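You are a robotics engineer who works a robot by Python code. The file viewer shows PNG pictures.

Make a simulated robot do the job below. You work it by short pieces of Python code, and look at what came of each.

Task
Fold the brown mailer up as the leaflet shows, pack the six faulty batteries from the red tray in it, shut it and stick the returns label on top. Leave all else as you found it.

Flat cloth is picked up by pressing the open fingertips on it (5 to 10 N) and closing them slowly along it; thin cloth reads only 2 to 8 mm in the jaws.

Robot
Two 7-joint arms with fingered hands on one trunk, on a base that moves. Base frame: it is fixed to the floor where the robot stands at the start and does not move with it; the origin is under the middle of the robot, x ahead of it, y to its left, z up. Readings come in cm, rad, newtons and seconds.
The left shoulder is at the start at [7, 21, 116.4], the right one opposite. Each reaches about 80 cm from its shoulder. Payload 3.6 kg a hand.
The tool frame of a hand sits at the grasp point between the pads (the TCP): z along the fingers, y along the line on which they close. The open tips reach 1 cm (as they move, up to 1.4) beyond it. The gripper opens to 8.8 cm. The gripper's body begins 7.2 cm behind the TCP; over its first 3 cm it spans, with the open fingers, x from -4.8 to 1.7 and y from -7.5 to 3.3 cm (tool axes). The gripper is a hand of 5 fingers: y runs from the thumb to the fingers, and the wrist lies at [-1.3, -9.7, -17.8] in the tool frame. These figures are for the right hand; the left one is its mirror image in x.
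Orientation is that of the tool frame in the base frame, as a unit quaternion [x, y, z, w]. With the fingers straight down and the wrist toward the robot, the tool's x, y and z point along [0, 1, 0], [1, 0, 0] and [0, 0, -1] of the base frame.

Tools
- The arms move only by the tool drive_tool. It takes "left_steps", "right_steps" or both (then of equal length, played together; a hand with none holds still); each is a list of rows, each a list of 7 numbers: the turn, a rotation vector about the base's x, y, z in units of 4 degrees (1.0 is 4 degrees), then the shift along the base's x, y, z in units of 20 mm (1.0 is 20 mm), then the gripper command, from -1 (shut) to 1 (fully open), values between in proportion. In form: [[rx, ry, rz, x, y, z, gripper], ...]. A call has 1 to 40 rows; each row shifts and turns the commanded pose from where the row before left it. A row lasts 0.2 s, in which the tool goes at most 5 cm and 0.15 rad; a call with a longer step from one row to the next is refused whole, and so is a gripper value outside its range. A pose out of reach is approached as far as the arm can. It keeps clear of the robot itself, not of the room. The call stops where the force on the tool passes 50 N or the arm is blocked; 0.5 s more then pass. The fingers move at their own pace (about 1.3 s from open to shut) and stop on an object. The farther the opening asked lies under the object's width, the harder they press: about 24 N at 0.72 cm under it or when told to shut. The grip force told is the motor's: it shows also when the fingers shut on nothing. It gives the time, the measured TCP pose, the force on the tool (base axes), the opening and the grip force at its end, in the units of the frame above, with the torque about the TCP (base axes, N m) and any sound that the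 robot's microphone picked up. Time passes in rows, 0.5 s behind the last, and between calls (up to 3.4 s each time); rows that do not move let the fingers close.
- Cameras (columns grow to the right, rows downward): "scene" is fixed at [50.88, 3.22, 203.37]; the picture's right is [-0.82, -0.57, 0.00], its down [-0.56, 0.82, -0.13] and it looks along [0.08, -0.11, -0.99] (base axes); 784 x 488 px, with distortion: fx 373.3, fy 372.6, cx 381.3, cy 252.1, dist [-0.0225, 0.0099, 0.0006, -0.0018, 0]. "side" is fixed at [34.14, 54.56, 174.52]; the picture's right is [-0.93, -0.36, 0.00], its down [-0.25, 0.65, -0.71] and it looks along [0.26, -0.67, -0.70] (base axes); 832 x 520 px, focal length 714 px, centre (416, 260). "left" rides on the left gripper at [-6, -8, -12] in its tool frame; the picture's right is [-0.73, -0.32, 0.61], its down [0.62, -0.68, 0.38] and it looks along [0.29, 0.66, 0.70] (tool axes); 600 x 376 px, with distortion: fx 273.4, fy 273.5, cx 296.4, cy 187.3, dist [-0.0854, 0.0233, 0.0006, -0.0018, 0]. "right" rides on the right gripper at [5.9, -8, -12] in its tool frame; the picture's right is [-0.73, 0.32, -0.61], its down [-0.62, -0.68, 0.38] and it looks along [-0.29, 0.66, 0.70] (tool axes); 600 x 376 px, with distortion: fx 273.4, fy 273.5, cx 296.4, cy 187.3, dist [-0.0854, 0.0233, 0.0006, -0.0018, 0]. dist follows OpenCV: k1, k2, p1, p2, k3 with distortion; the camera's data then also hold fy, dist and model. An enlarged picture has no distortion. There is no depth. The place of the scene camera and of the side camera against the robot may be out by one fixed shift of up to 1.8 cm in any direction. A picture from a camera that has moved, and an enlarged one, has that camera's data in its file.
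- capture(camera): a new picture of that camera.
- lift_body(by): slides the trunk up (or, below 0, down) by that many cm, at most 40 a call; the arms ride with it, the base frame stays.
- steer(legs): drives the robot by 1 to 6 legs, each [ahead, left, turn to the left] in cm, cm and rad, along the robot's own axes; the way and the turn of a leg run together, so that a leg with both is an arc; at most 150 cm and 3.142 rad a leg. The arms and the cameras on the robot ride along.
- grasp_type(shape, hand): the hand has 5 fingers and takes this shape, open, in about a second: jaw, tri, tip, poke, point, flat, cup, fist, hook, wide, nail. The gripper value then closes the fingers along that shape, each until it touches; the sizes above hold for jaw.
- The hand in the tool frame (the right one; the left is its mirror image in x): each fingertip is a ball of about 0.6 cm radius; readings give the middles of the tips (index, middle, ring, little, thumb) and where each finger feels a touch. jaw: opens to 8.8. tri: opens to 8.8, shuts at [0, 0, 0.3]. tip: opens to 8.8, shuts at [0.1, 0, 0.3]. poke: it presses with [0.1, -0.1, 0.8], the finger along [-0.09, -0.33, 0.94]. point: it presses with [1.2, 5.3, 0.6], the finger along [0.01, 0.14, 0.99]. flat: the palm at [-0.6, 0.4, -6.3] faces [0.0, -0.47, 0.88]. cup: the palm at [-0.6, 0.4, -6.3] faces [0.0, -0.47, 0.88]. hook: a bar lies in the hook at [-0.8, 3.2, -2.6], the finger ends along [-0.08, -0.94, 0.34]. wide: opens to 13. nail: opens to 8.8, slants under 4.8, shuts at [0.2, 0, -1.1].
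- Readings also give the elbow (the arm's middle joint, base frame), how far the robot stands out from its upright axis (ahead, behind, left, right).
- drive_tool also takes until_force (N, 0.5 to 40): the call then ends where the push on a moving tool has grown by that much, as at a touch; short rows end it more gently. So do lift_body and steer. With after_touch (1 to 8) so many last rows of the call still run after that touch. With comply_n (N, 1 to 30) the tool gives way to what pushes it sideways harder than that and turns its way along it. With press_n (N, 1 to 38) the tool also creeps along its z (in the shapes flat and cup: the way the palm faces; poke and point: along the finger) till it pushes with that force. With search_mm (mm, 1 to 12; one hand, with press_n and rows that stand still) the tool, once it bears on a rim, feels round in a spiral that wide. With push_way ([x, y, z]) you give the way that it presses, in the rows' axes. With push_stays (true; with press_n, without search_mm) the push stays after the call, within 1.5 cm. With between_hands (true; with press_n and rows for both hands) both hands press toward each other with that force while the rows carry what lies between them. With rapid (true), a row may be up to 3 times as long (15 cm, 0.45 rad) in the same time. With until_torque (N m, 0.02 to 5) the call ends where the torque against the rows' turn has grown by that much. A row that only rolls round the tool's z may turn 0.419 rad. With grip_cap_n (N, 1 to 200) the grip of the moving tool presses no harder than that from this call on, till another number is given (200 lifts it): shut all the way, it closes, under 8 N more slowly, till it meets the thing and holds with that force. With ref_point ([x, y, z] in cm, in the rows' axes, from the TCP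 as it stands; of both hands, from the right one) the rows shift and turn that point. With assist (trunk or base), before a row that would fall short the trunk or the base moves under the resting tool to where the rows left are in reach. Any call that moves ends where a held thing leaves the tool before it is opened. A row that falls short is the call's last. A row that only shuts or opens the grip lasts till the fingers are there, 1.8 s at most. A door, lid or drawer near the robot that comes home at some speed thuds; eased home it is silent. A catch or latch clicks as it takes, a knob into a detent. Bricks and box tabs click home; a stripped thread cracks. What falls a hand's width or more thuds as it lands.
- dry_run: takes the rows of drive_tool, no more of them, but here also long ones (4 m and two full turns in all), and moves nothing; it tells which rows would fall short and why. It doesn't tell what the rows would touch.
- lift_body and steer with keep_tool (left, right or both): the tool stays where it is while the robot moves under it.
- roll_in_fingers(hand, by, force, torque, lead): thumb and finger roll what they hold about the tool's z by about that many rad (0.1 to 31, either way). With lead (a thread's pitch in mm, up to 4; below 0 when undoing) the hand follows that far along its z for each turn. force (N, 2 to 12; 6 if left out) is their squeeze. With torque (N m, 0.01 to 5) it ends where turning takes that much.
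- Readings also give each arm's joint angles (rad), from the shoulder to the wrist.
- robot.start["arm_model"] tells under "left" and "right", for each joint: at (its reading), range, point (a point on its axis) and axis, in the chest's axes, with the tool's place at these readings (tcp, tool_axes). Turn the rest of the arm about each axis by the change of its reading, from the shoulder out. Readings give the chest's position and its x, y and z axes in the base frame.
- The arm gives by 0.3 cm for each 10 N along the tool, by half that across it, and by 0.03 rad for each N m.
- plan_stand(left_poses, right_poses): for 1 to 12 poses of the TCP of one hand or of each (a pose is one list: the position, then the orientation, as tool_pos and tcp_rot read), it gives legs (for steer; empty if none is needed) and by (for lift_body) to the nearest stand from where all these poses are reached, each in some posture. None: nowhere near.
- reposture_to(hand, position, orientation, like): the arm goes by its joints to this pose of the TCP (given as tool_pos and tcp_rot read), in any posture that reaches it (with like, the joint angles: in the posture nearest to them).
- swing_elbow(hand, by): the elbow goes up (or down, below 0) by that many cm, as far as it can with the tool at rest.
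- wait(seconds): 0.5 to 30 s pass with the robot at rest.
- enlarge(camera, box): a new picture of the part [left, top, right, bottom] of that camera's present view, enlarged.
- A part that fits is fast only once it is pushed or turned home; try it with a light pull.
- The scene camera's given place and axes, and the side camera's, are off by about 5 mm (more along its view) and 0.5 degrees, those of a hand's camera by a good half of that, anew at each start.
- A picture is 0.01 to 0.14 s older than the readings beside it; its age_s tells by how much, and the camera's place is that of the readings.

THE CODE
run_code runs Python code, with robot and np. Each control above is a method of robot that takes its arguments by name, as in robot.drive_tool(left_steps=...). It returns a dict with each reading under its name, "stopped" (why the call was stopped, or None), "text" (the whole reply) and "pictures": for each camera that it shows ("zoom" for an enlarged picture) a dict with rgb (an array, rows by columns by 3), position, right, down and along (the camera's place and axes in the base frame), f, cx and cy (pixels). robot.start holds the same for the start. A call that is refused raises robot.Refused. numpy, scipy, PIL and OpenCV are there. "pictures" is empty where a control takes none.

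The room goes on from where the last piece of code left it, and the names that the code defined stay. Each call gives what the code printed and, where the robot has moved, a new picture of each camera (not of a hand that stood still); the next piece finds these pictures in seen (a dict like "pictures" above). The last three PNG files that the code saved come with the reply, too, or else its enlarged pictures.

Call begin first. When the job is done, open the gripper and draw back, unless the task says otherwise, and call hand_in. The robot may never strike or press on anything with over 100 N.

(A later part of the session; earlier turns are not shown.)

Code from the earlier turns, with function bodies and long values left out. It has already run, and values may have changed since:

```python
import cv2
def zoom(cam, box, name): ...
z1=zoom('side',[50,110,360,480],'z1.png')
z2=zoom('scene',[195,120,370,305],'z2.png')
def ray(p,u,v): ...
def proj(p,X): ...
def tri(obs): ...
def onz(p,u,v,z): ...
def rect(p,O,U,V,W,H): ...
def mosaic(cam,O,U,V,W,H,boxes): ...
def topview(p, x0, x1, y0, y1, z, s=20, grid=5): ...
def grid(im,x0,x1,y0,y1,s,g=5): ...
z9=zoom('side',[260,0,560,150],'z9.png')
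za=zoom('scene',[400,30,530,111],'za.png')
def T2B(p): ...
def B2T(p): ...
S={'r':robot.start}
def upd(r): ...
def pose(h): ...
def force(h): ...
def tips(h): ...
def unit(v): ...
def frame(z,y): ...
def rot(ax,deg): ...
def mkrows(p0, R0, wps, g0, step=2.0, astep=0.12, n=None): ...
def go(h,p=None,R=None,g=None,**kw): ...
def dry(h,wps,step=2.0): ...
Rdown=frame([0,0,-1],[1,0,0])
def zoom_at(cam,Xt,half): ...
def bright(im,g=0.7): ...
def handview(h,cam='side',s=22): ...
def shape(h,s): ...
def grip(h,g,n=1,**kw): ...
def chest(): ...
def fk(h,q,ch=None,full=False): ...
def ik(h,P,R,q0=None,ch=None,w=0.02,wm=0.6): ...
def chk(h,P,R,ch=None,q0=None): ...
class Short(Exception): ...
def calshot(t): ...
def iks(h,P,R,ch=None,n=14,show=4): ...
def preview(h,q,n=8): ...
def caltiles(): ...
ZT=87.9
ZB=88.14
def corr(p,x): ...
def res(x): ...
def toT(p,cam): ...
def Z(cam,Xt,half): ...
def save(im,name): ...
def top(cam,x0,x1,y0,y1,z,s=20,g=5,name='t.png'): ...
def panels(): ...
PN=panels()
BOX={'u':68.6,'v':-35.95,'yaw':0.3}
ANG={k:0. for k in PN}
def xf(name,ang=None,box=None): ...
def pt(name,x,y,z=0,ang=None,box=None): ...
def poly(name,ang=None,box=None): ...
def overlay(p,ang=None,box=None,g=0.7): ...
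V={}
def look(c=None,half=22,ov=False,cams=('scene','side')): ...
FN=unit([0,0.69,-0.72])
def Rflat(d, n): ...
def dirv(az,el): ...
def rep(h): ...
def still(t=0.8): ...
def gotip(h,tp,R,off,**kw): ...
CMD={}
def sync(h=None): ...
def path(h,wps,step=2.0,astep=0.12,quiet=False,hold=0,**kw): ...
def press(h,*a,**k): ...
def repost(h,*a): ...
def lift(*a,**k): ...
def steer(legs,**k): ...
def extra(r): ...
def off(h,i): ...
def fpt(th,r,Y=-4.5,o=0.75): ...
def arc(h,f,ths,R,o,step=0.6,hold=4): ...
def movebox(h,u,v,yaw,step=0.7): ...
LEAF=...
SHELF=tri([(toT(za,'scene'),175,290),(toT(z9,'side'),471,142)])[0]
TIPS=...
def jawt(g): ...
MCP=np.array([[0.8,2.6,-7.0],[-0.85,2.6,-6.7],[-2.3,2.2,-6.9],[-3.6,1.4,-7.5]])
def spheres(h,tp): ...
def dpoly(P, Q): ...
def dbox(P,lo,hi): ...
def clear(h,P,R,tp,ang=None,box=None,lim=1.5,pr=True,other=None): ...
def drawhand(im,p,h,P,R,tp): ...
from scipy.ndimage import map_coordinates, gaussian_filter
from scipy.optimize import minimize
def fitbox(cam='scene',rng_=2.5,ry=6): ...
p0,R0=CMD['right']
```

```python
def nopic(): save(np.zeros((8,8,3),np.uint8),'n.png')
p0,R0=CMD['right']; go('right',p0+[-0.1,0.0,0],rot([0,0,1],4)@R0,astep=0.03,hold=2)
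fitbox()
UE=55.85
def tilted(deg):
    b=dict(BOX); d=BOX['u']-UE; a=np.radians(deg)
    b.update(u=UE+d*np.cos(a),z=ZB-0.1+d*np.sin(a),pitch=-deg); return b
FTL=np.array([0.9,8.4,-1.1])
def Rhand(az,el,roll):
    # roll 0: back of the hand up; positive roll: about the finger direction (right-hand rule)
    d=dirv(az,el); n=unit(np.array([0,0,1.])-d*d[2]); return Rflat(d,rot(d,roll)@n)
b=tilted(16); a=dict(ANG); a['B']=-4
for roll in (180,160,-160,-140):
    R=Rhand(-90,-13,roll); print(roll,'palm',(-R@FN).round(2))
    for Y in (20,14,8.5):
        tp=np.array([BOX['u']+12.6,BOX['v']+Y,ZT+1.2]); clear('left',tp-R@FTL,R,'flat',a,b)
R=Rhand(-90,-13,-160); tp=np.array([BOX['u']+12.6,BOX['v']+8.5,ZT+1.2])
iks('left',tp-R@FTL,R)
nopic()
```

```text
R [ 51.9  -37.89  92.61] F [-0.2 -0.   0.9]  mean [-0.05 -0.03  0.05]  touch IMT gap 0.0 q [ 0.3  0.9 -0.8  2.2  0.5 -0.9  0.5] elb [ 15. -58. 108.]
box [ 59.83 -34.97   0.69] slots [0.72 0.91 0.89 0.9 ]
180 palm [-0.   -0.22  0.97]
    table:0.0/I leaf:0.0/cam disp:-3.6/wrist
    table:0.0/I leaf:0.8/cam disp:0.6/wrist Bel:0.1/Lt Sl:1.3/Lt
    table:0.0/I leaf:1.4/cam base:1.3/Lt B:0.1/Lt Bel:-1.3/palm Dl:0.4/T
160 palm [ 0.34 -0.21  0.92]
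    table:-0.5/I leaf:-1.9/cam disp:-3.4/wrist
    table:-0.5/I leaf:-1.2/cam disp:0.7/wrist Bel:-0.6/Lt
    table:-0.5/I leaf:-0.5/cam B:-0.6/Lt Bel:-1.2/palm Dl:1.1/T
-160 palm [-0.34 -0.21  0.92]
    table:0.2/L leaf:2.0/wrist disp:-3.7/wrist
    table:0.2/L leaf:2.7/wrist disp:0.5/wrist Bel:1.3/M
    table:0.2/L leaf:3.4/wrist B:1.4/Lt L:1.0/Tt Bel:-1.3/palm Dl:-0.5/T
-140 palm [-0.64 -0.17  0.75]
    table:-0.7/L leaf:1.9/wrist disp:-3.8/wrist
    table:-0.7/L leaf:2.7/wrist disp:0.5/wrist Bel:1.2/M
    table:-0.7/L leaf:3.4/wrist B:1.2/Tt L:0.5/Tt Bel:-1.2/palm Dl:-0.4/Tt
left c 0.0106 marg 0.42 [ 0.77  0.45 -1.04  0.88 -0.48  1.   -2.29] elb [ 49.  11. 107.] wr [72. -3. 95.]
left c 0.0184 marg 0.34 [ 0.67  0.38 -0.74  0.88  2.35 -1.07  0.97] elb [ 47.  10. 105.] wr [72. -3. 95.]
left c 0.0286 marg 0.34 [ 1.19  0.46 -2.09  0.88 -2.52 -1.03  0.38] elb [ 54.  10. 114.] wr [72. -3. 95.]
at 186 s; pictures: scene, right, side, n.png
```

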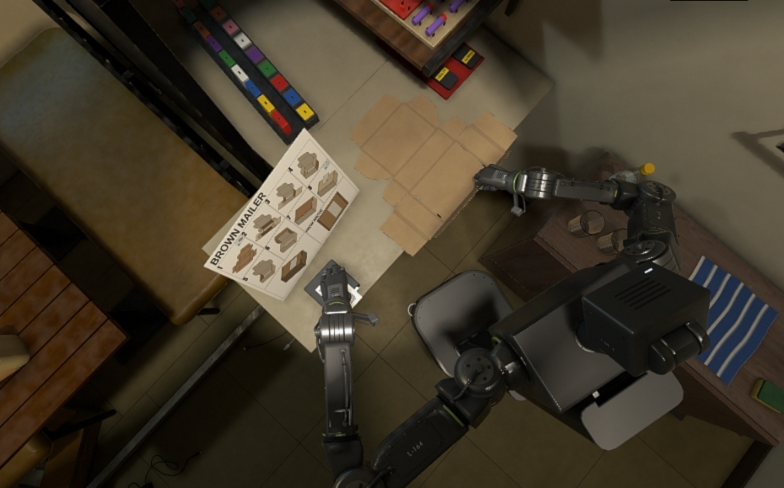

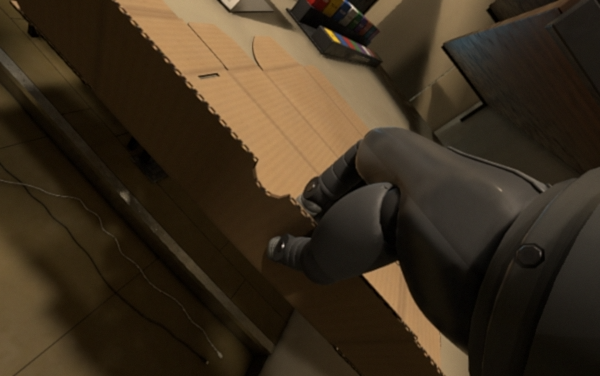

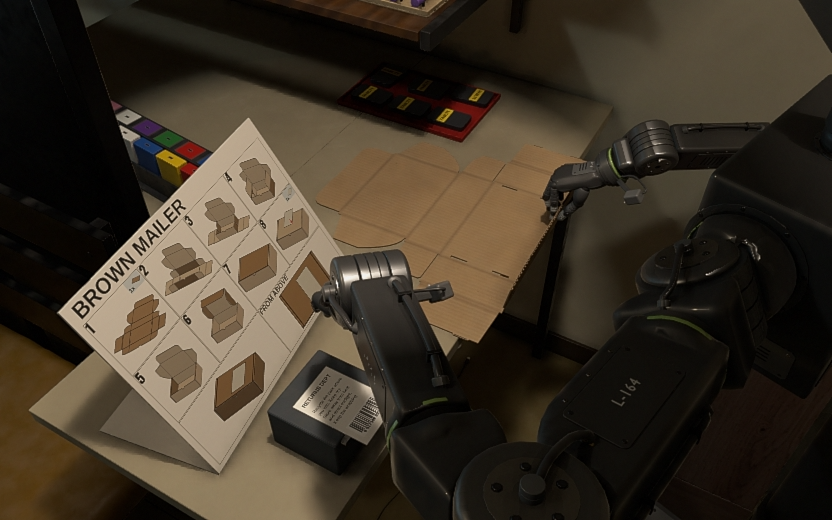

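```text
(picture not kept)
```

```python
go('left',[52,33,108],Rdown,step=3)
d1=Z('scene',[64,15,93],9); d2=Z('side',[64,15,93],9)
save(bright(d1['rgb']),'d1.png'); save(bright(d2['rgb']),'d2.png')
```

```text
L [ 51.97  32.96 107.31] F [-0.1  0.1  0.2]   gap 8.28 q [ 1.   2.4 -1.5  2.2  1.6 -0.5  0.2] elb [ 16.  34. 137.]
at 188 s; pictures: scene, left, side, d1.png, d2.png
```

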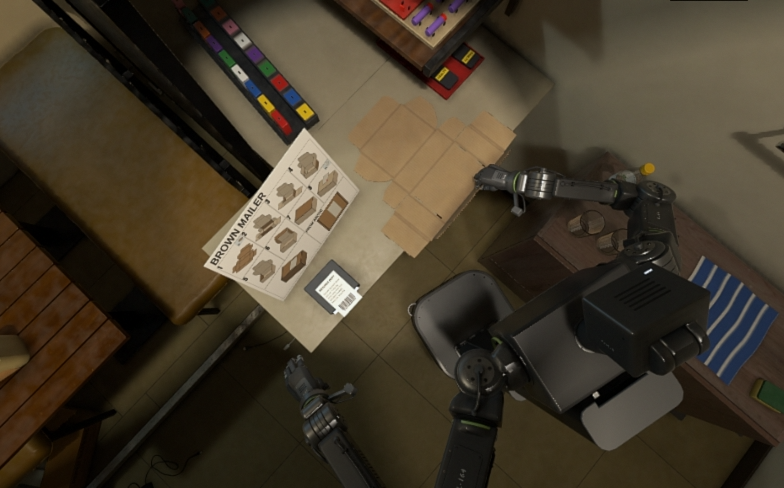

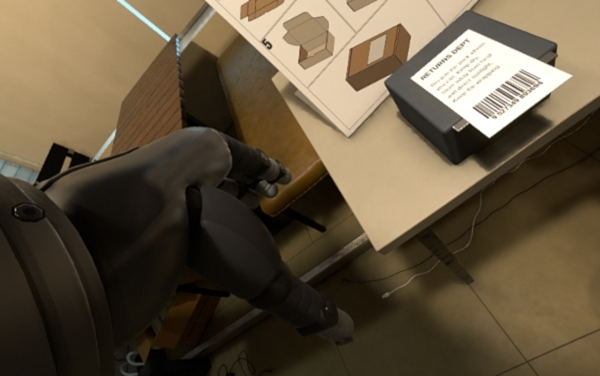

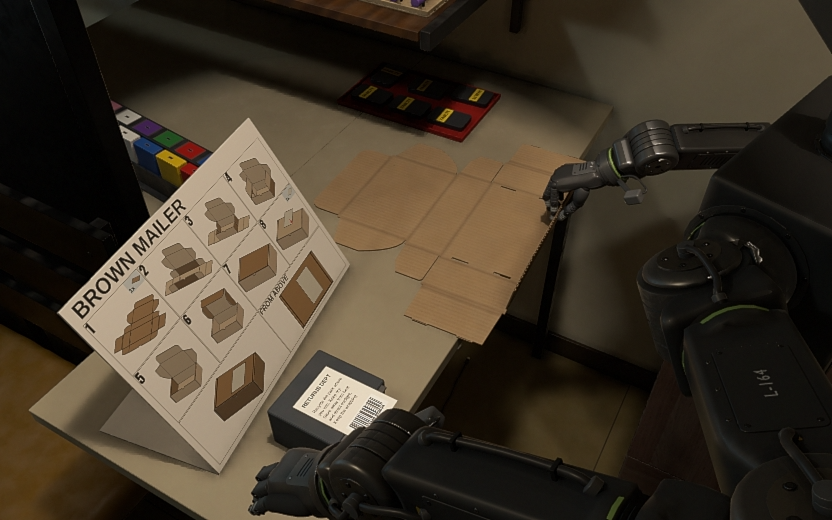

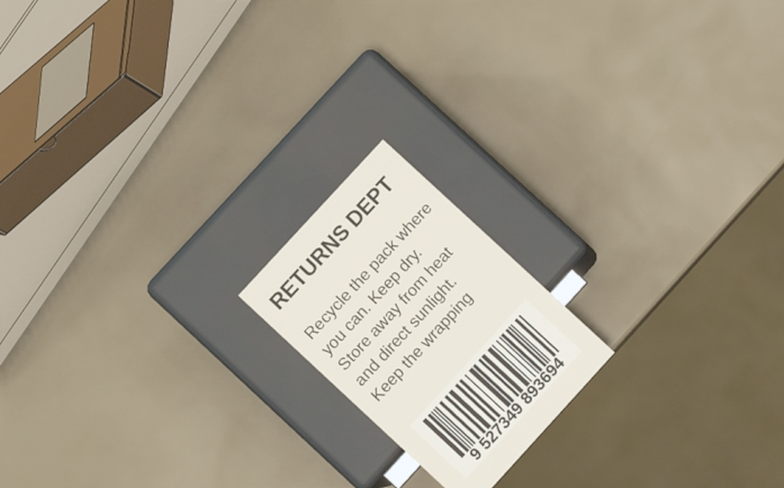

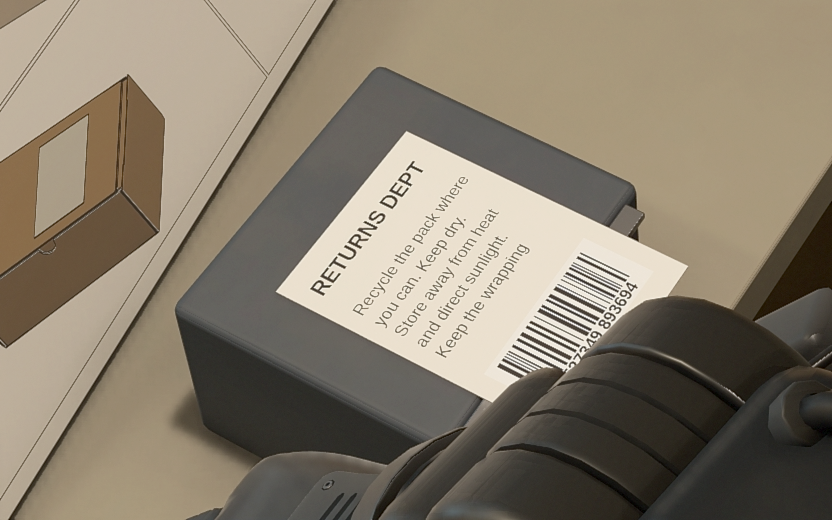

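```python
LAB=[tri([(d1,*a),(d2,*b)]) for a,b in [((383,140),(407,131)),((239,295),(276,292)),((614,352),(688,266))]]
for l in LAB: print(l[0].round(2),np.round(l[1],2))
zl=np.mean([l[0][2] for l in LAB])
for uv in [(371,50),(148,289),(597,260)]: print(onz(d1,*uv,zl-0.3).round(1))
DLO=[55.5,8.8,80];DHI=[70,21,zl+0.1]
def armclear(h,q,pr=True):
    pts=fk(h,q,None,True)[2]; el,wr=pts[3],pts[5]
    Q=np.array([el+(wr-el)*s for s in np.linspace(0,1,9)]); r=np.r_[6.3,5.5,[4.8]*7]
    o={'disp':(dbox(Q,DLO,DHI)-r).min(),'leaf':(dpoly(Q,np.array(LEAF))-r).min(),'table':(dbox(Q,[55.8,-85,84],[150,35,ZT])-r).min(),
       'shelf':(dbox(Q,[SHELF[0],-90,SHELF[2]],[200,SHELF[1],125])-r).min(),'bottle':(dbox(Q,[14,-77,70],[21,-69,100.5])-r).min(),'glass':(dbox(Q,[-2,-62,70],[24,-48,90])-r).min(),'wall':(Q[:,1]+86-r).min()}
    if pr: print('    arm',{k:round(float(v),1) for k,v in o.items() if v<5})
    return o
import inspect
def clear(h,P,R,tp,ang=None,box=None,lim=1.5,pr=True,other=None):
    nm,Q,r=spheres(h,tp); Q=np.asarray(P)+Q@R.T; out={}
    def add(k,d):
        i=np.argmin(d-r); out[k]=(round(float((d-r)[i]),1),nm[i])
    add('table',dbox(Q,[55.8,-85,84],[150,35,ZT])); add('leaf',dpoly(Q,np.array(LEAF)))
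    add('shelf',dbox(Q,[SHELF[0],-90,SHELF[2]],[200,SHELF[1],125])); add('disp',dbox(Q,DLO,DHI))
    add('wall',Q[:,1]+86)
    for n in PN: add(n,dpoly(Q,poly(n,ang,box))-0.12)
    if other is not None:
        n2,Q2,r2=spheres('left' if h=='right' else 'right',other[2]); Q2=np.asarray(other[0])+Q2@other[1].T
        D=np.linalg.norm(Q[:,None]-Q2[None],axis=2)-r2[None]; add('other',D.min(1))
    o={k:v for k,v in out.items() if v[0]<lim or (k in('leaf','shelf','other','wall','disp') and v[0]<4)}
    if pr: print('   ',' '.join('%s:%s/%s'%(k,*v) for k,v in o.items()))
    return out
b=tilted(24); a=dict(ANG); a['B']=-4
q=np.array([0.8,0.45,-1.2,0.88,-0.48,1.,-2.29])
INS=[(22,10,-25),(21,3.0,-25),(16,2.5,-21),(12,2.5,-17),(8.3,2.5,-14)]
for Y,hh,el in INS:
    R=Rhand(-90,el,-160); tp=np.array([BOX['u']+12.4,BOX['v']+Y,ZT+hh]); q=chk('left',tp-R@FTL,R,q0=q); armclear('left',q); clear('left',tp-R@FTL,R,'flat',a,b)
```

```text
[66.97 11.32 95.88] [0.01 0.01]
[67.05 18.91 95.83] [0.03 0.03]
[55.59 11.41 95.81] [0.04 0.04]
[69.6  9.2 95.5]
[69.7 21.  95.5]
[58.3  9.4 95.5]
left err 0.00 minmarg 0.50 j6 q [ 0.92  0.97 -1.17  1.4  -0.53  0.92 -1.94] elb [ 48.  25. 115.] wr [ 72.   9. 109.]
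    arm {}
    
left err 0.00 minmarg 0.47 j6 q [ 0.82  0.85 -1.16  1.22 -0.52  0.94 -2.1 ] elb [ 48.  22. 112.] wr [ 72.   8. 102.]
    arm {'disp': 1.1}
    disp:1.3/wrist
left err 0.00 minmarg 0.49 j6 q [ 0.81  0.72 -1.14  1.15 -0.5   0.92 -2.15] elb [ 49.  19. 110.] wr [ 72.   4. 100.]
    arm {'disp': 0.9, 'leaf': 4.8}
    disp:1.7/wrist
left err 0.00 minmarg 0.49 j6 q [ 0.8   0.61 -1.11  1.06 -0.47  0.93 -2.2 ] elb [ 49.  16. 109.] wr [72.  0. 98.]
    arm {'disp': 1.6, 'leaf': 4.5}
    Bel:0.9/palm
left err 0.00 minmarg 0.48 j6 q [ 0.8   0.5  -1.1   0.97 -0.45  0.93 -2.25] elb [ 49.  13. 108.] wr [72. -3. 97.]
    arm {'disp': 2.5, 'leaf': 4.3, 'table': 4.0}
    Bel:-0.7/palm Dl:0.5/T
at 188 s; pictures: none, as the robot has not moved
```

```python
shape('left','flat')
R=Rhand(-70,-25,-160); tp=np.array([66,-8,110])
q=chk('left',tp-R@FTL,R,q0=np.array([0.92,1.2,-1.17,1.6,-0.53,0.92,-1.94]))
def preview(h,q,n=9,tp='flat'):
    q0=np.array(S['r'][h+'_joint angles'])
    for s in np.linspace(0,1,n):
        qq=q0+(q-q0)*s; p,R,pts=fk(h,qq,None,True)
        o=clear(h,p,R,tp,pr=False); k=min(o,key=lambda k:o[k][0]); o2=armclear(h,qq,False); k2=min(o2,key=o2.get)
        print('  tcp',p.round(0),'wr',pts[5].round(0),'elb',pts[3].round(0),k,o[k],k2,round(o2[k2],1))
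preview('left',q)
```

```text
left err 0.00 minmarg 0.35 j4 q [ 1.    1.5  -1.17  2.16 -0.64  0.35 -1.45] elb [ 39.  35. 125.] wr [ 58.  13. 121.]
  tcp [ 52.  33. 107.] wr [ 42.  34. 125.] elb [ 16.  34. 137.] disp (16.6, 'It') disp 30.1
  tcp [ 57.  33. 108.] wr [ 45.  33. 124.] elb [ 19.  35. 136.] disp (15.0, 'Tt') disp 27.6
  tcp [ 63.  30. 110.] wr [ 48.  30. 124.] elb [ 22.  36. 134.] disp (13.8, 'Tt') disp 25.3
  tcp [ 67.  26. 112.] wr [ 50.  28. 123.] elb [ 25.  37. 133.] disp (13.4, 'Tt') disp 23.4
  tcp [ 70.  19. 114.] wr [ 53.  25. 122.] elb [ 28.  37. 131.] disp (13.5, 'Tt') disp 21.9
  tcp [ 71.  12. 117.] wr [ 54.  22. 122.] elb [ 31.  37. 130.] disp (14.0, 'Tt') disp 20.9
  tcp [ 70.   5. 118.] wr [ 56.  19. 121.] elb [ 34.  37. 128.] disp (15.1, 'Tt') disp 20.4
  tcp [ 67.  -1. 119.] wr [ 57.  16. 121.] elb [ 36.  36. 126.] disp (16.4, 'I') disp 20.1
  tcp [ 64.  -7. 118.] wr [ 58.  13. 121.] elb [ 39.  35. 125.] disp (18.6, 'L') disp 19.9
at 189 s; pictures: scene, left, side
```

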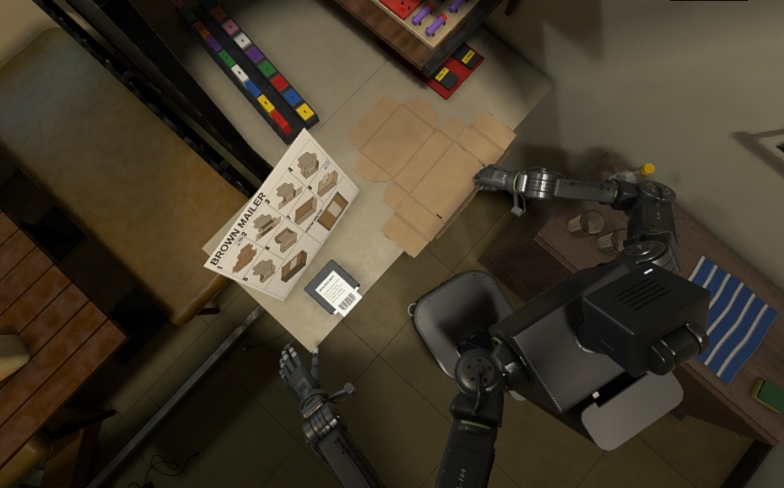

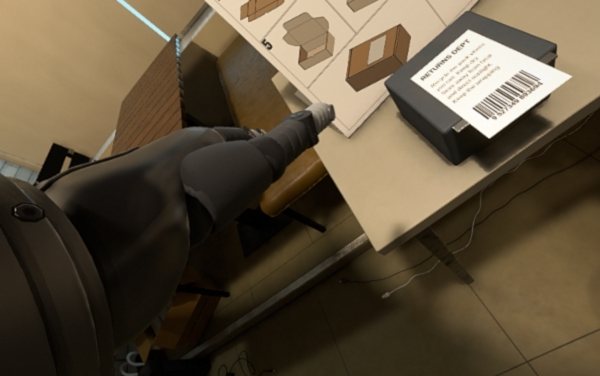

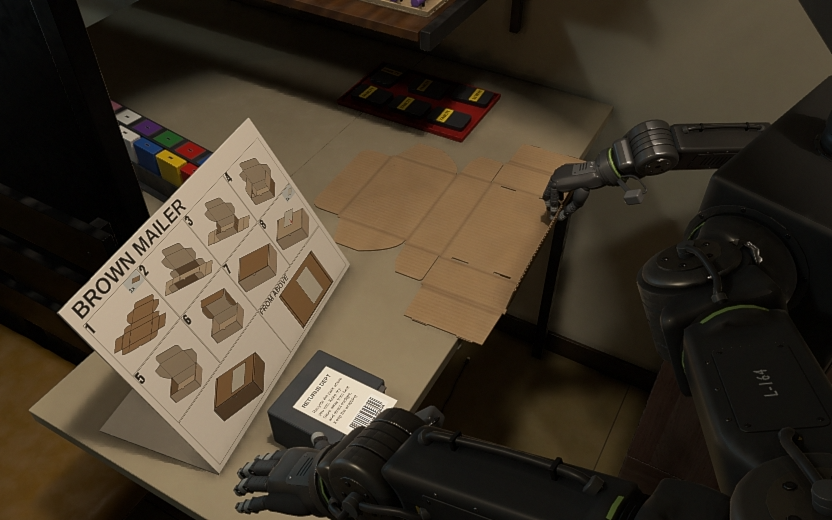

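```python
qL=q; RL=R; PL=tp-R@FTL
P0,R0_=CMD['right']; E=np.array([UE,0,ZT])
def tiltpose(deg):
    Ry=rot([0,1,0],-deg); return (E+Ry@(P0-E),Ry@R0_,None)
for d in (8,16,24):
    path('right',[tiltpose(d-4),tiltpose(d)],step=0.3,astep=0.03,hold=3)
b=tilted(24)
V['side']=Z('side',[68,-32,94],22); save(overlay(V['side'],ANG,b),'side_z.png')
V['scene']=Z('scene',[68,-32,94],25); save(overlay(V['scene'],ANG,b),'scene_z.png')
```

```text
R [ 51.13 -38.09  92.18] F [-0.7  0.2  1.9]  mean [0.18 0.17 2.74]  touch IMRT gap 0.0 q [ 0.2  0.9 -0.7  2.2  0.3 -0.7  0.6] elb [ 12. -58. 107.]
R [ 50.63 -38.06  91.43] F [-1.3  0.8  2.8]  mean [-1.11  0.22  2.81]  touch IMRT gap 0.0 q [-0.   0.9 -0.6  2.2  0.  -0.5  0.7] elb [  9. -56. 106.]
R [ 50.22 -38.05  90.68] F [-0.7 -1.9  2.8]  mean [-1.2  -1.26  2.41]  touch IMRT gap 0.0 q [-0.2  0.8 -0.5  2.1 -0.2 -0.4  0.7] elb [  6. -53. 104.]
at 195 s; pictures: scene, right, side, side_z.png, scene_z.png
```

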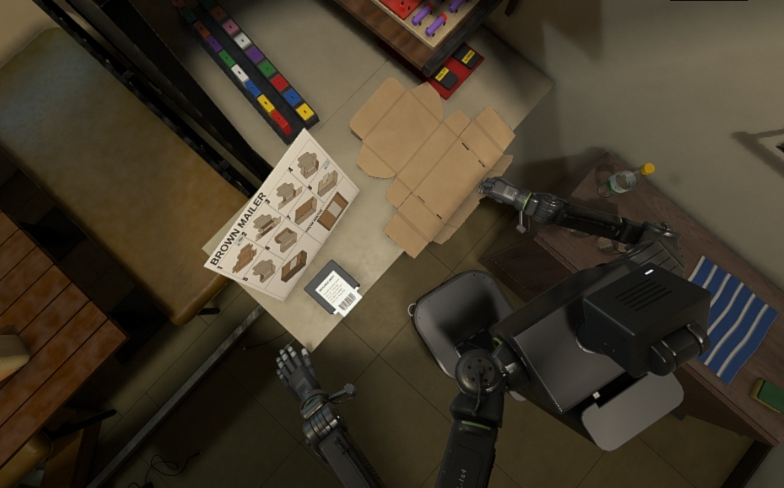

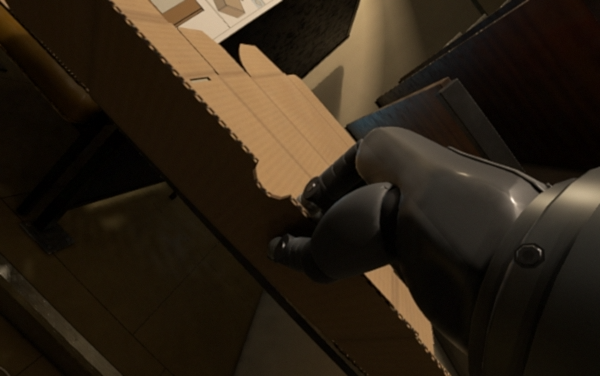

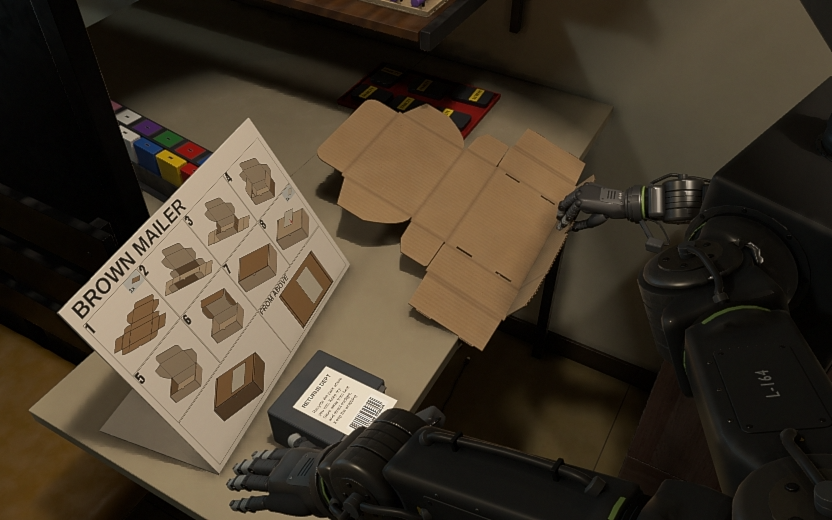

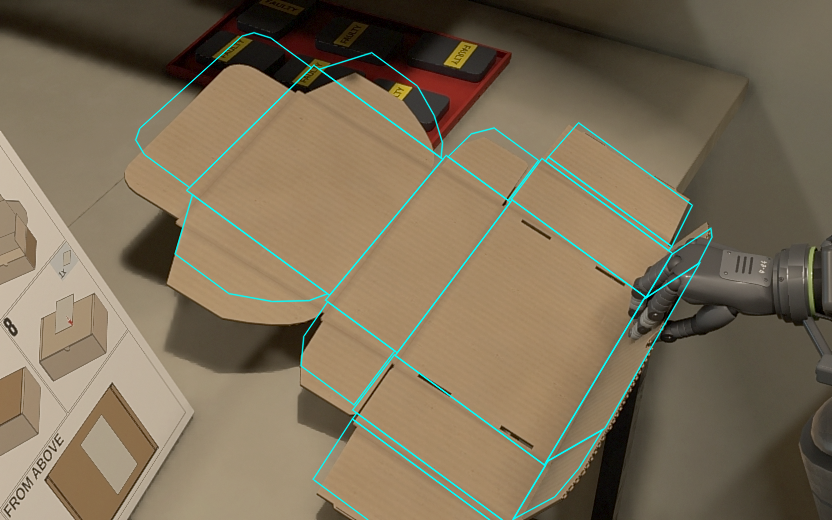

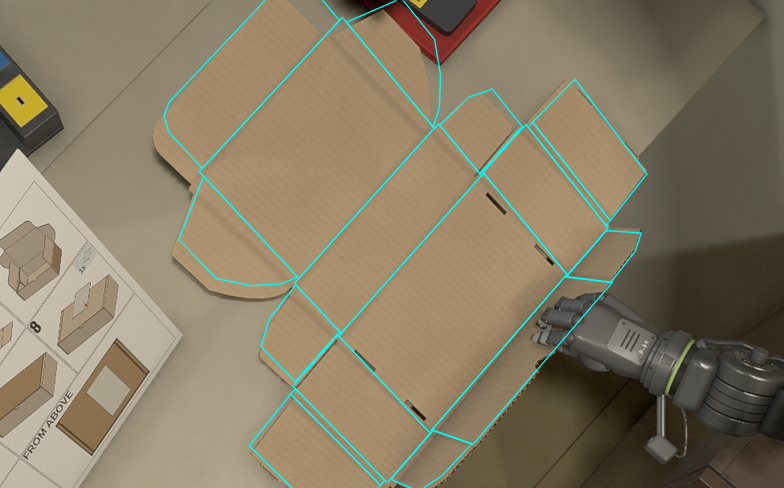

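```python
repost('left',PL,RL,qL)
FTL=off('left',1); print(S['r']['left_fingertips'])
b=tilted(21); a=dict(ANG); a['B']=-3; a['L']=-2
def qnow(h): return np.array(S['r'][h+'_joint angles'])
def inspose(Y,hh,el,X=12.4,roll=-160,az=-90):
    R=Rhand(az,el,roll); tp=np.array([BOX['u']+X,BOX['v']+Y,ZT+hh]); return (tp-R@FTL,R,None)
path('left',[inspose(23,14,-32,X=11)],step=2.5); armclear('left',qnow('left'))
path('left',[inspose(22,3.0,-32)],step=1.5); armclear('left',qnow('left')); clear('left',*pose('left'),'flat',a,b)
look(c=[70,-20,92],half=16)
```

```text
L [ 63.98  -6.57 118.23] F [ 0.4 -1.  -0.2]   gap 0.0 q [ 0.9  1.5 -1.1  2.2 -0.6  0.4 -1.5] elb [ 39.  35. 125.]
[[-0.9, 7.82, -1.82], [0.95, 8.84, -1.67], [2.72, 8.19, -2.02], [4.43, 6.08, -2.74], [-3.39, 4.8, -4.07]]
L [ 69.03 -11.25 110.67] F [-0.8 -0.   0.2]   gap 0.0 q [ 1.   1.1 -1.1  1.6 -0.7  0.9 -1.6] elb [ 47.  27. 118.]
    arm {}
L [ 70.57 -12.39  99.61] F [-0.1 -1.1  0. ]   gap 0.0 q [ 0.9  0.9 -1.2  1.3 -0.7  0.9 -1.9] elb [ 48.  23. 113.]
    arm {'disp': 4.2}
at 202 s; pictures: scene, left, side, scene_z.png, side_z.png
```

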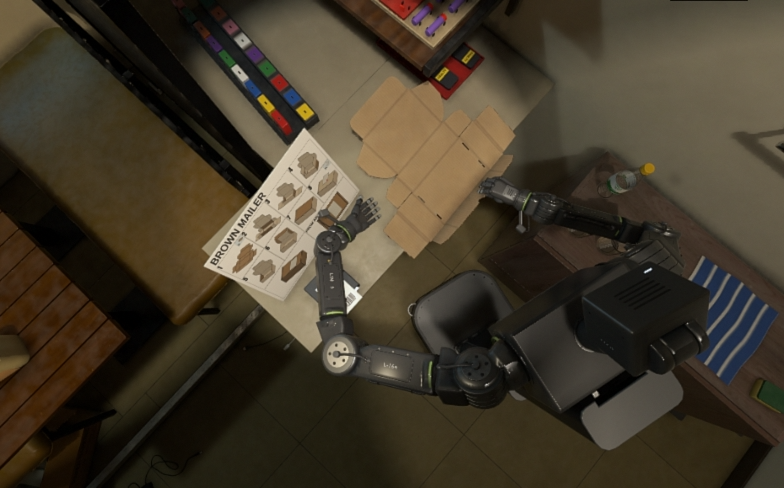

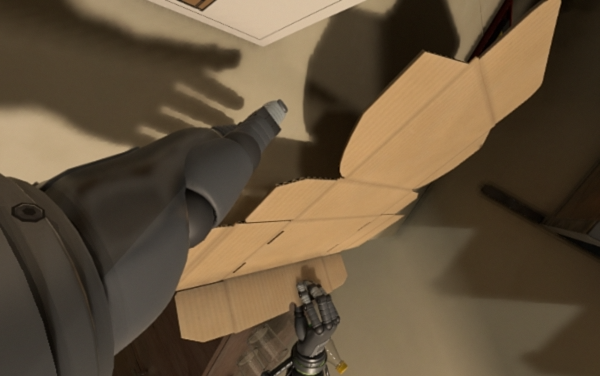

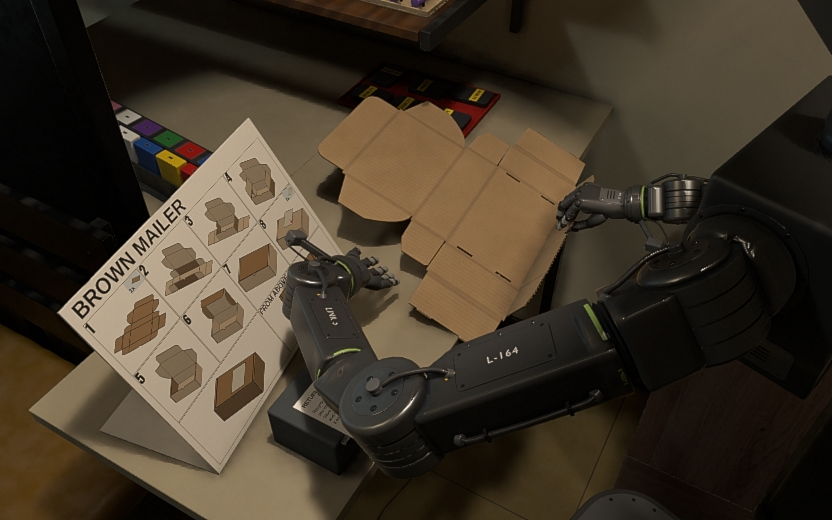

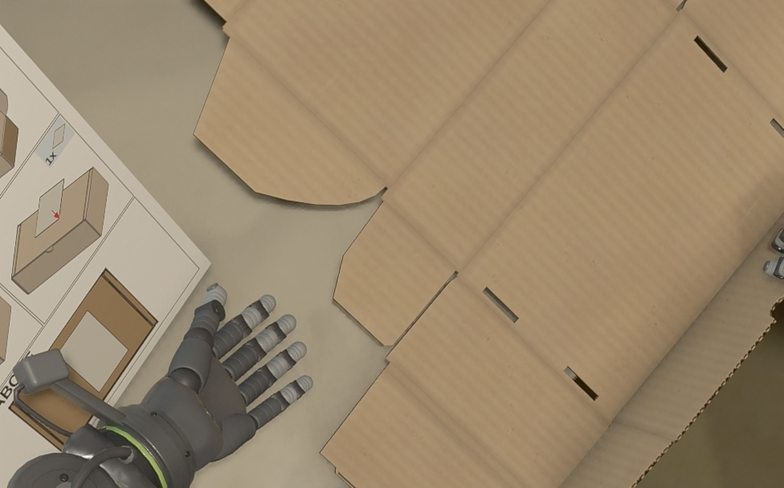

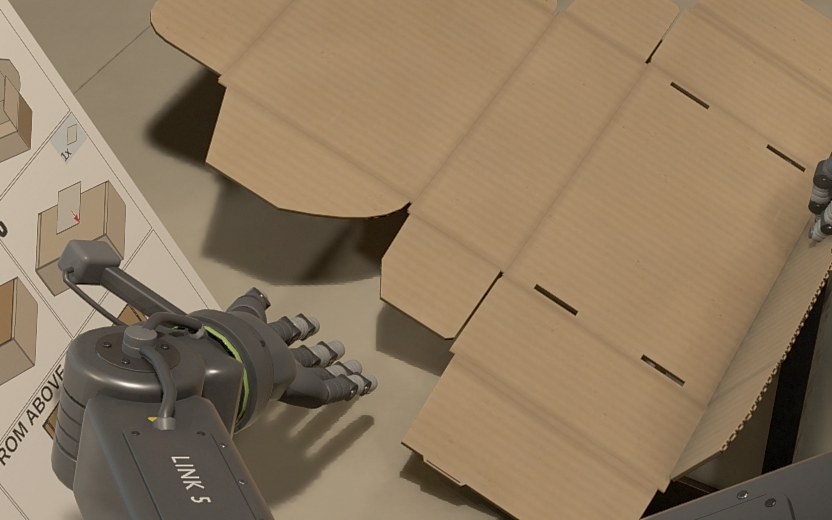

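```python
TFL=np.array(S['r']['left_fingertips'])*[-1,1,1]
W=[inspose(18,2.4,-27,roll=-165),inspose(14,2.0,-21,roll=-168),inspose(11,1.8,-17,roll=-168),inspose(8.3,1.8,-15,roll=-168)]
q=qnow('left')
for w in W:
    q=chk('left',w[0],w[1],q0=q); armclear('left',q); clear('left',w[0],w[1],TFL,a,b)
path('left',W[:2],step=1.0,hold=2); armclear('left',qnow('left'))
path('left',W[2:],step=0.8,hold=3); armclear('left',qnow('left')); rep('right')
look(c=[70,-24,92],half=16)
```

```text
left err 0.00 minmarg 0.55 j6 q [ 0.83  0.79 -1.13  1.25 -0.64  0.87 -1.91] elb [ 49.  20. 111.] wr [ 72.   4. 102.]
    arm {'disp': 3.1}
    disp:3.3/wrist Bel:1.2/Lt
left err 0.00 minmarg 0.53 j6 q [ 0.79  0.67 -1.08  1.15 -0.57  0.88 -1.96] elb [ 49.  17. 109.] wr [ 72.   2. 100.]
    arm {'disp': 2.2}
    table:1.4/Mt disp:3.7/wrist Bel:0.8/R
left err 0.00 minmarg 0.51 j6 q [ 0.77  0.57 -1.05  1.05 -0.53  0.9  -2.04] elb [ 49.  15. 108.] wr [72. -1. 98.]
    arm {'disp': 2.1, 'leaf': 4.7}
    table:1.2/Mt Bel:-0.6/palm Dl:1.0/T
left err 0.00 minmarg 0.51 j6 q [ 0.78  0.49 -1.04  0.99 -0.52  0.91 -2.07] elb [ 49.  12. 107.] wr [72. -3. 97.]
    arm {'disp': 2.7, 'leaf': 4.6, 'table': 4.4}
    table:1.2/Mt B:1.2/Lt Bel:-1.4/palm Dl:0.0/T
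L [ 71.6  -18.8   98.41] F [0.1 0.4 0.3]  mean [ 0.42 -0.05  0.19]  gap 0.0 q [ 0.8  0.7 -1.1  1.2 -0.6  0.9 -2. ] elb [ 49.  18. 109.]
    arm {'disp': 2.2}
L [ 71.58 -23.64  98.  ] F [ 0.4  1.1 -0.5]  mean [ 0.54  0.79 -0.12]  gap 0.0 q [ 0.8  0.5 -1.   1.  -0.5  0.9 -2.1] elb [ 49.  13. 107.]
    arm {'disp': 2.6, 'leaf': 4.8, 'table': 4.5}
R [ 50.29 -38.09  90.68] F [-0.2 -1.1  0.4]  mean [-0.57 -0.59  0.62]  touch IMRT gap 0.0 q [-0.2  0.8 -0.5  2.1 -0.2 -0.4  0.7] elb [  6. -53. 104.]
at 207 s; pictures: scene, left, side, scene_z.png, side_z.png
```

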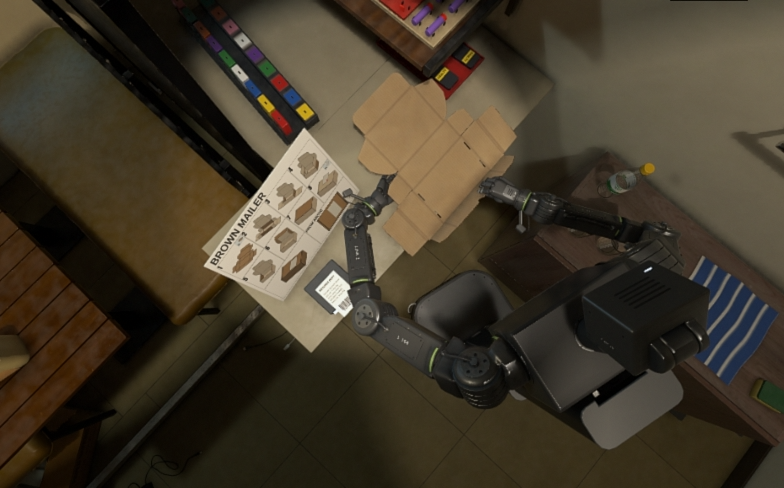

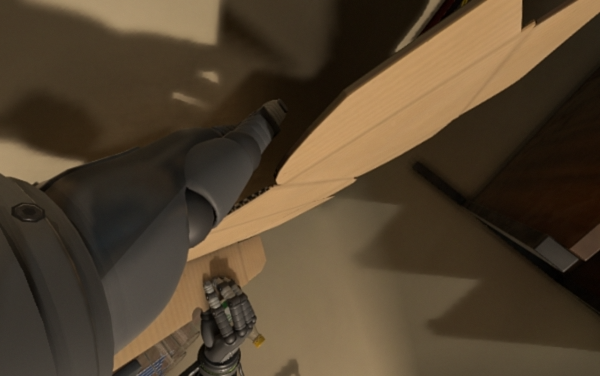

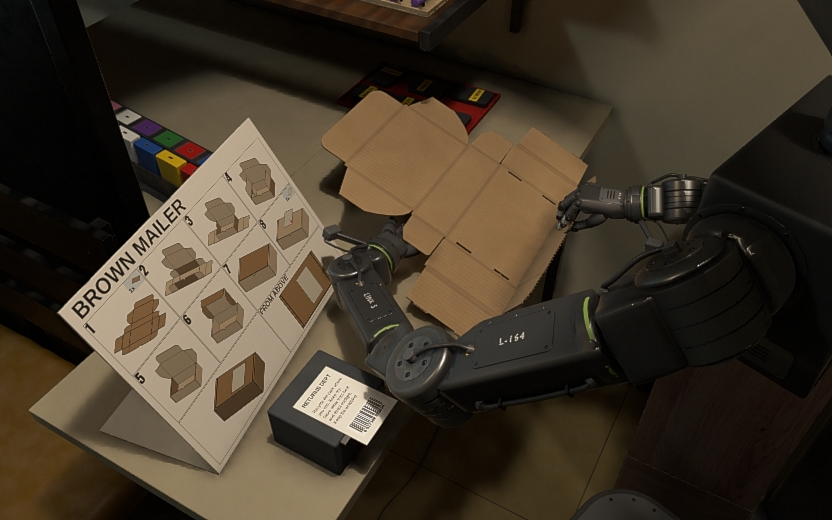

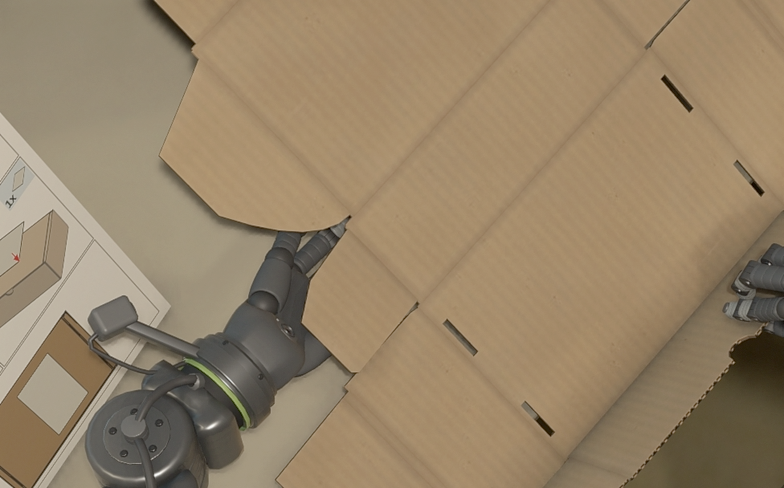

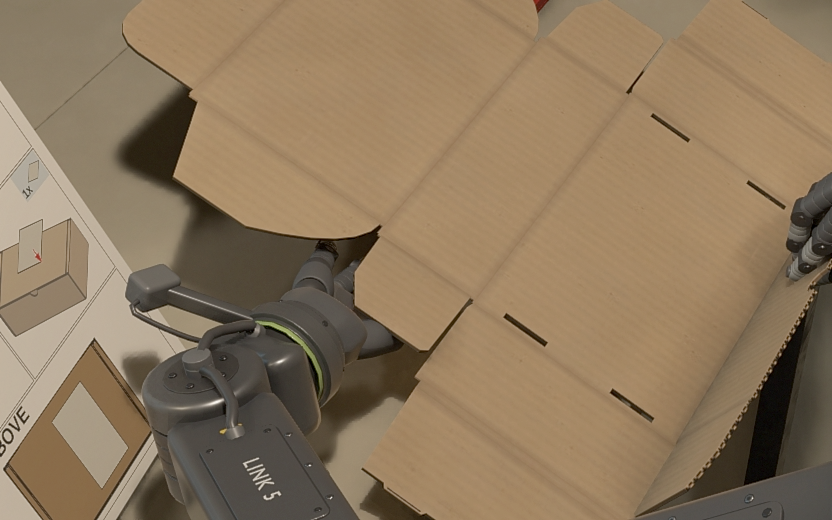

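```python
w=inspose(7.3,2.8,-11,roll=-155,X=12.2)
q=chk('left',w[0],w[1],q0=qnow('left')); armclear('left',q); clear('left',w[0],w[1],TFL,a,tilted(17))
path('left',[w],step=0.5,astep=0.04,hold=2); armclear('left',qnow('left'))
path('right',[tiltpose(21),tiltpose(18)],step=0.3,astep=0.03,hold=3)
look(c=[66,-30,92],half=20)
```

```text
left err 0.00 minmarg 0.45 j6 q [ 0.73  0.46 -0.96  0.98 -0.56  0.97 -2.31] elb [ 49.  12. 106.] wr [71. -4. 96.]
    arm {'disp': 2.3, 'leaf': 4.6, 'table': 3.6}
    base:1.1/Lt B:-0.0/M L:0.0/Tt Bel:-1.0/palm Dl:-0.0/Tt
L [ 69.81 -23.82  98.53] F [-0.8  0.2 -0.3]  mean [ 0.34  0.56 -0.42]  gap 0.0 q [ 0.7  0.5 -1.   1.  -0.6  1.  -2.3] elb [ 48.  12. 106.]
    arm {'disp': 2.2, 'leaf': 4.7, 'table': 3.6}
R [ 50.6  -38.06  91.16] F [-0.6  0.1  0.7]  mean [-0.09 -0.24  0.31]  touch IMRT gap 0.0 q [-0.   0.9 -0.6  2.2 -0.  -0.5  0.7] elb [  8. -56. 106.]
at 212 s; pictures: scene, right, left, side, scene_z.png, side_z.png
```

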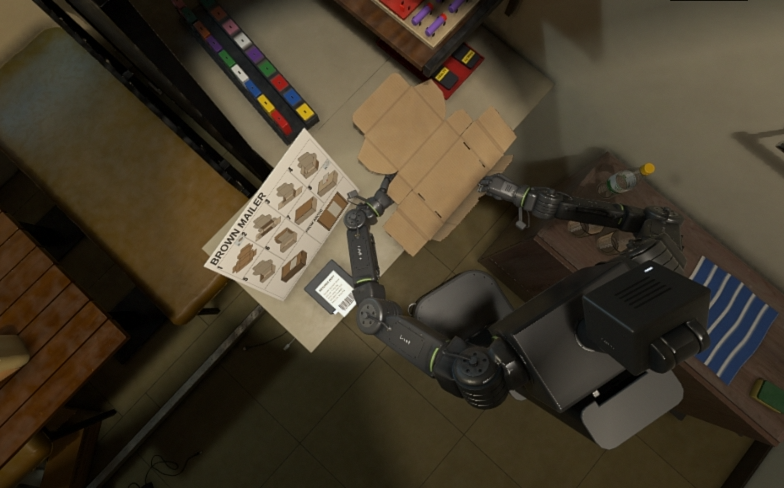

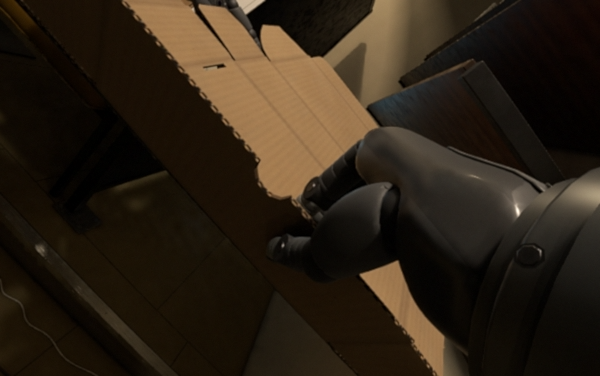

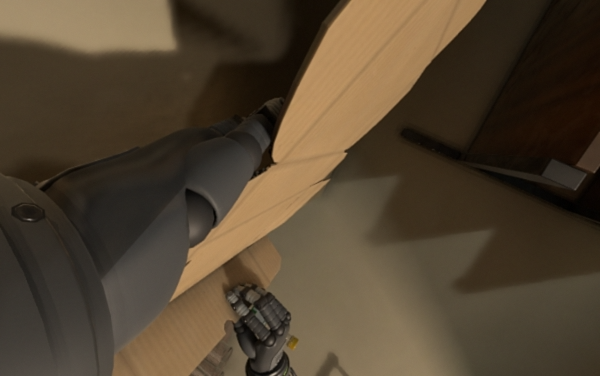

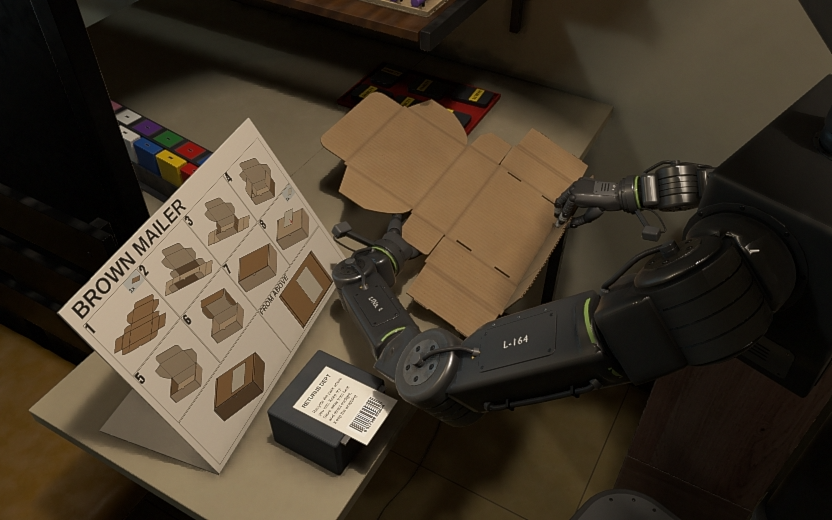

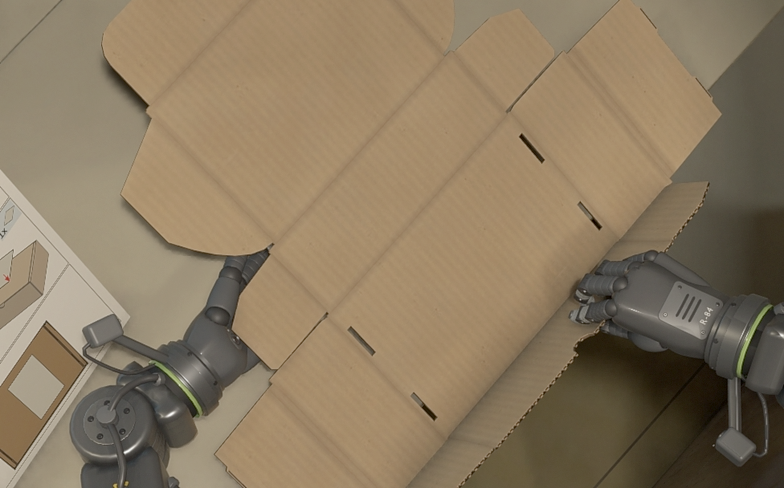

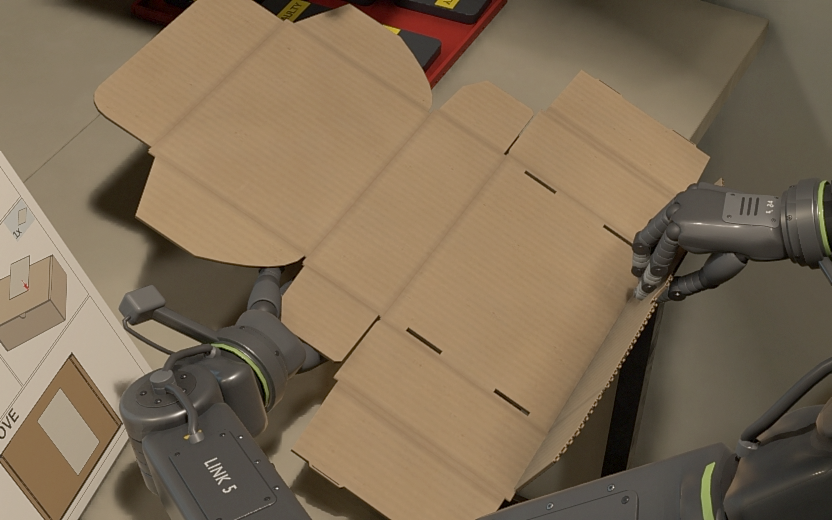

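```python
grip('right',-0.72,n=3); still(1); rep('right')
look(c=[66,-30,92],half=20,cams=['side'])
grip('right',-0.3,n=3); still(1); rep('right'); rep('left')
save(bright(Z('side',[66,-30,92],20)['rgb']),'s2.png')
```

```text
R [ 50.6  -38.06  91.15] F [ 0.9 -0.7  0.1]  mean [-0.1  -0.28  0.19]  gap 1.18 q [-0.   0.9 -0.6  2.2 -0.  -0.5  0.7] elb [  8. -56. 106.]
R [ 50.6  -38.07  91.15] F [ 0.  -0.3  0.2]  mean [ 0.11  0.02 -0.05]  gap 2.99 q [-0.   0.9 -0.6  2.2 -0.  -0.5  0.7] elb [  8. -56. 106.]
L [ 69.82 -23.83  98.54] F [0.1 0.4 0.1]  mean [ 0.07 -0.33 -0.38]  gap 0.0 q [ 0.7  0.5 -1.   1.  -0.6  1.  -2.3] elb [ 49.  12. 106.]
at 216 s; pictures: scene, right, side, side_z.png, s2.png
```

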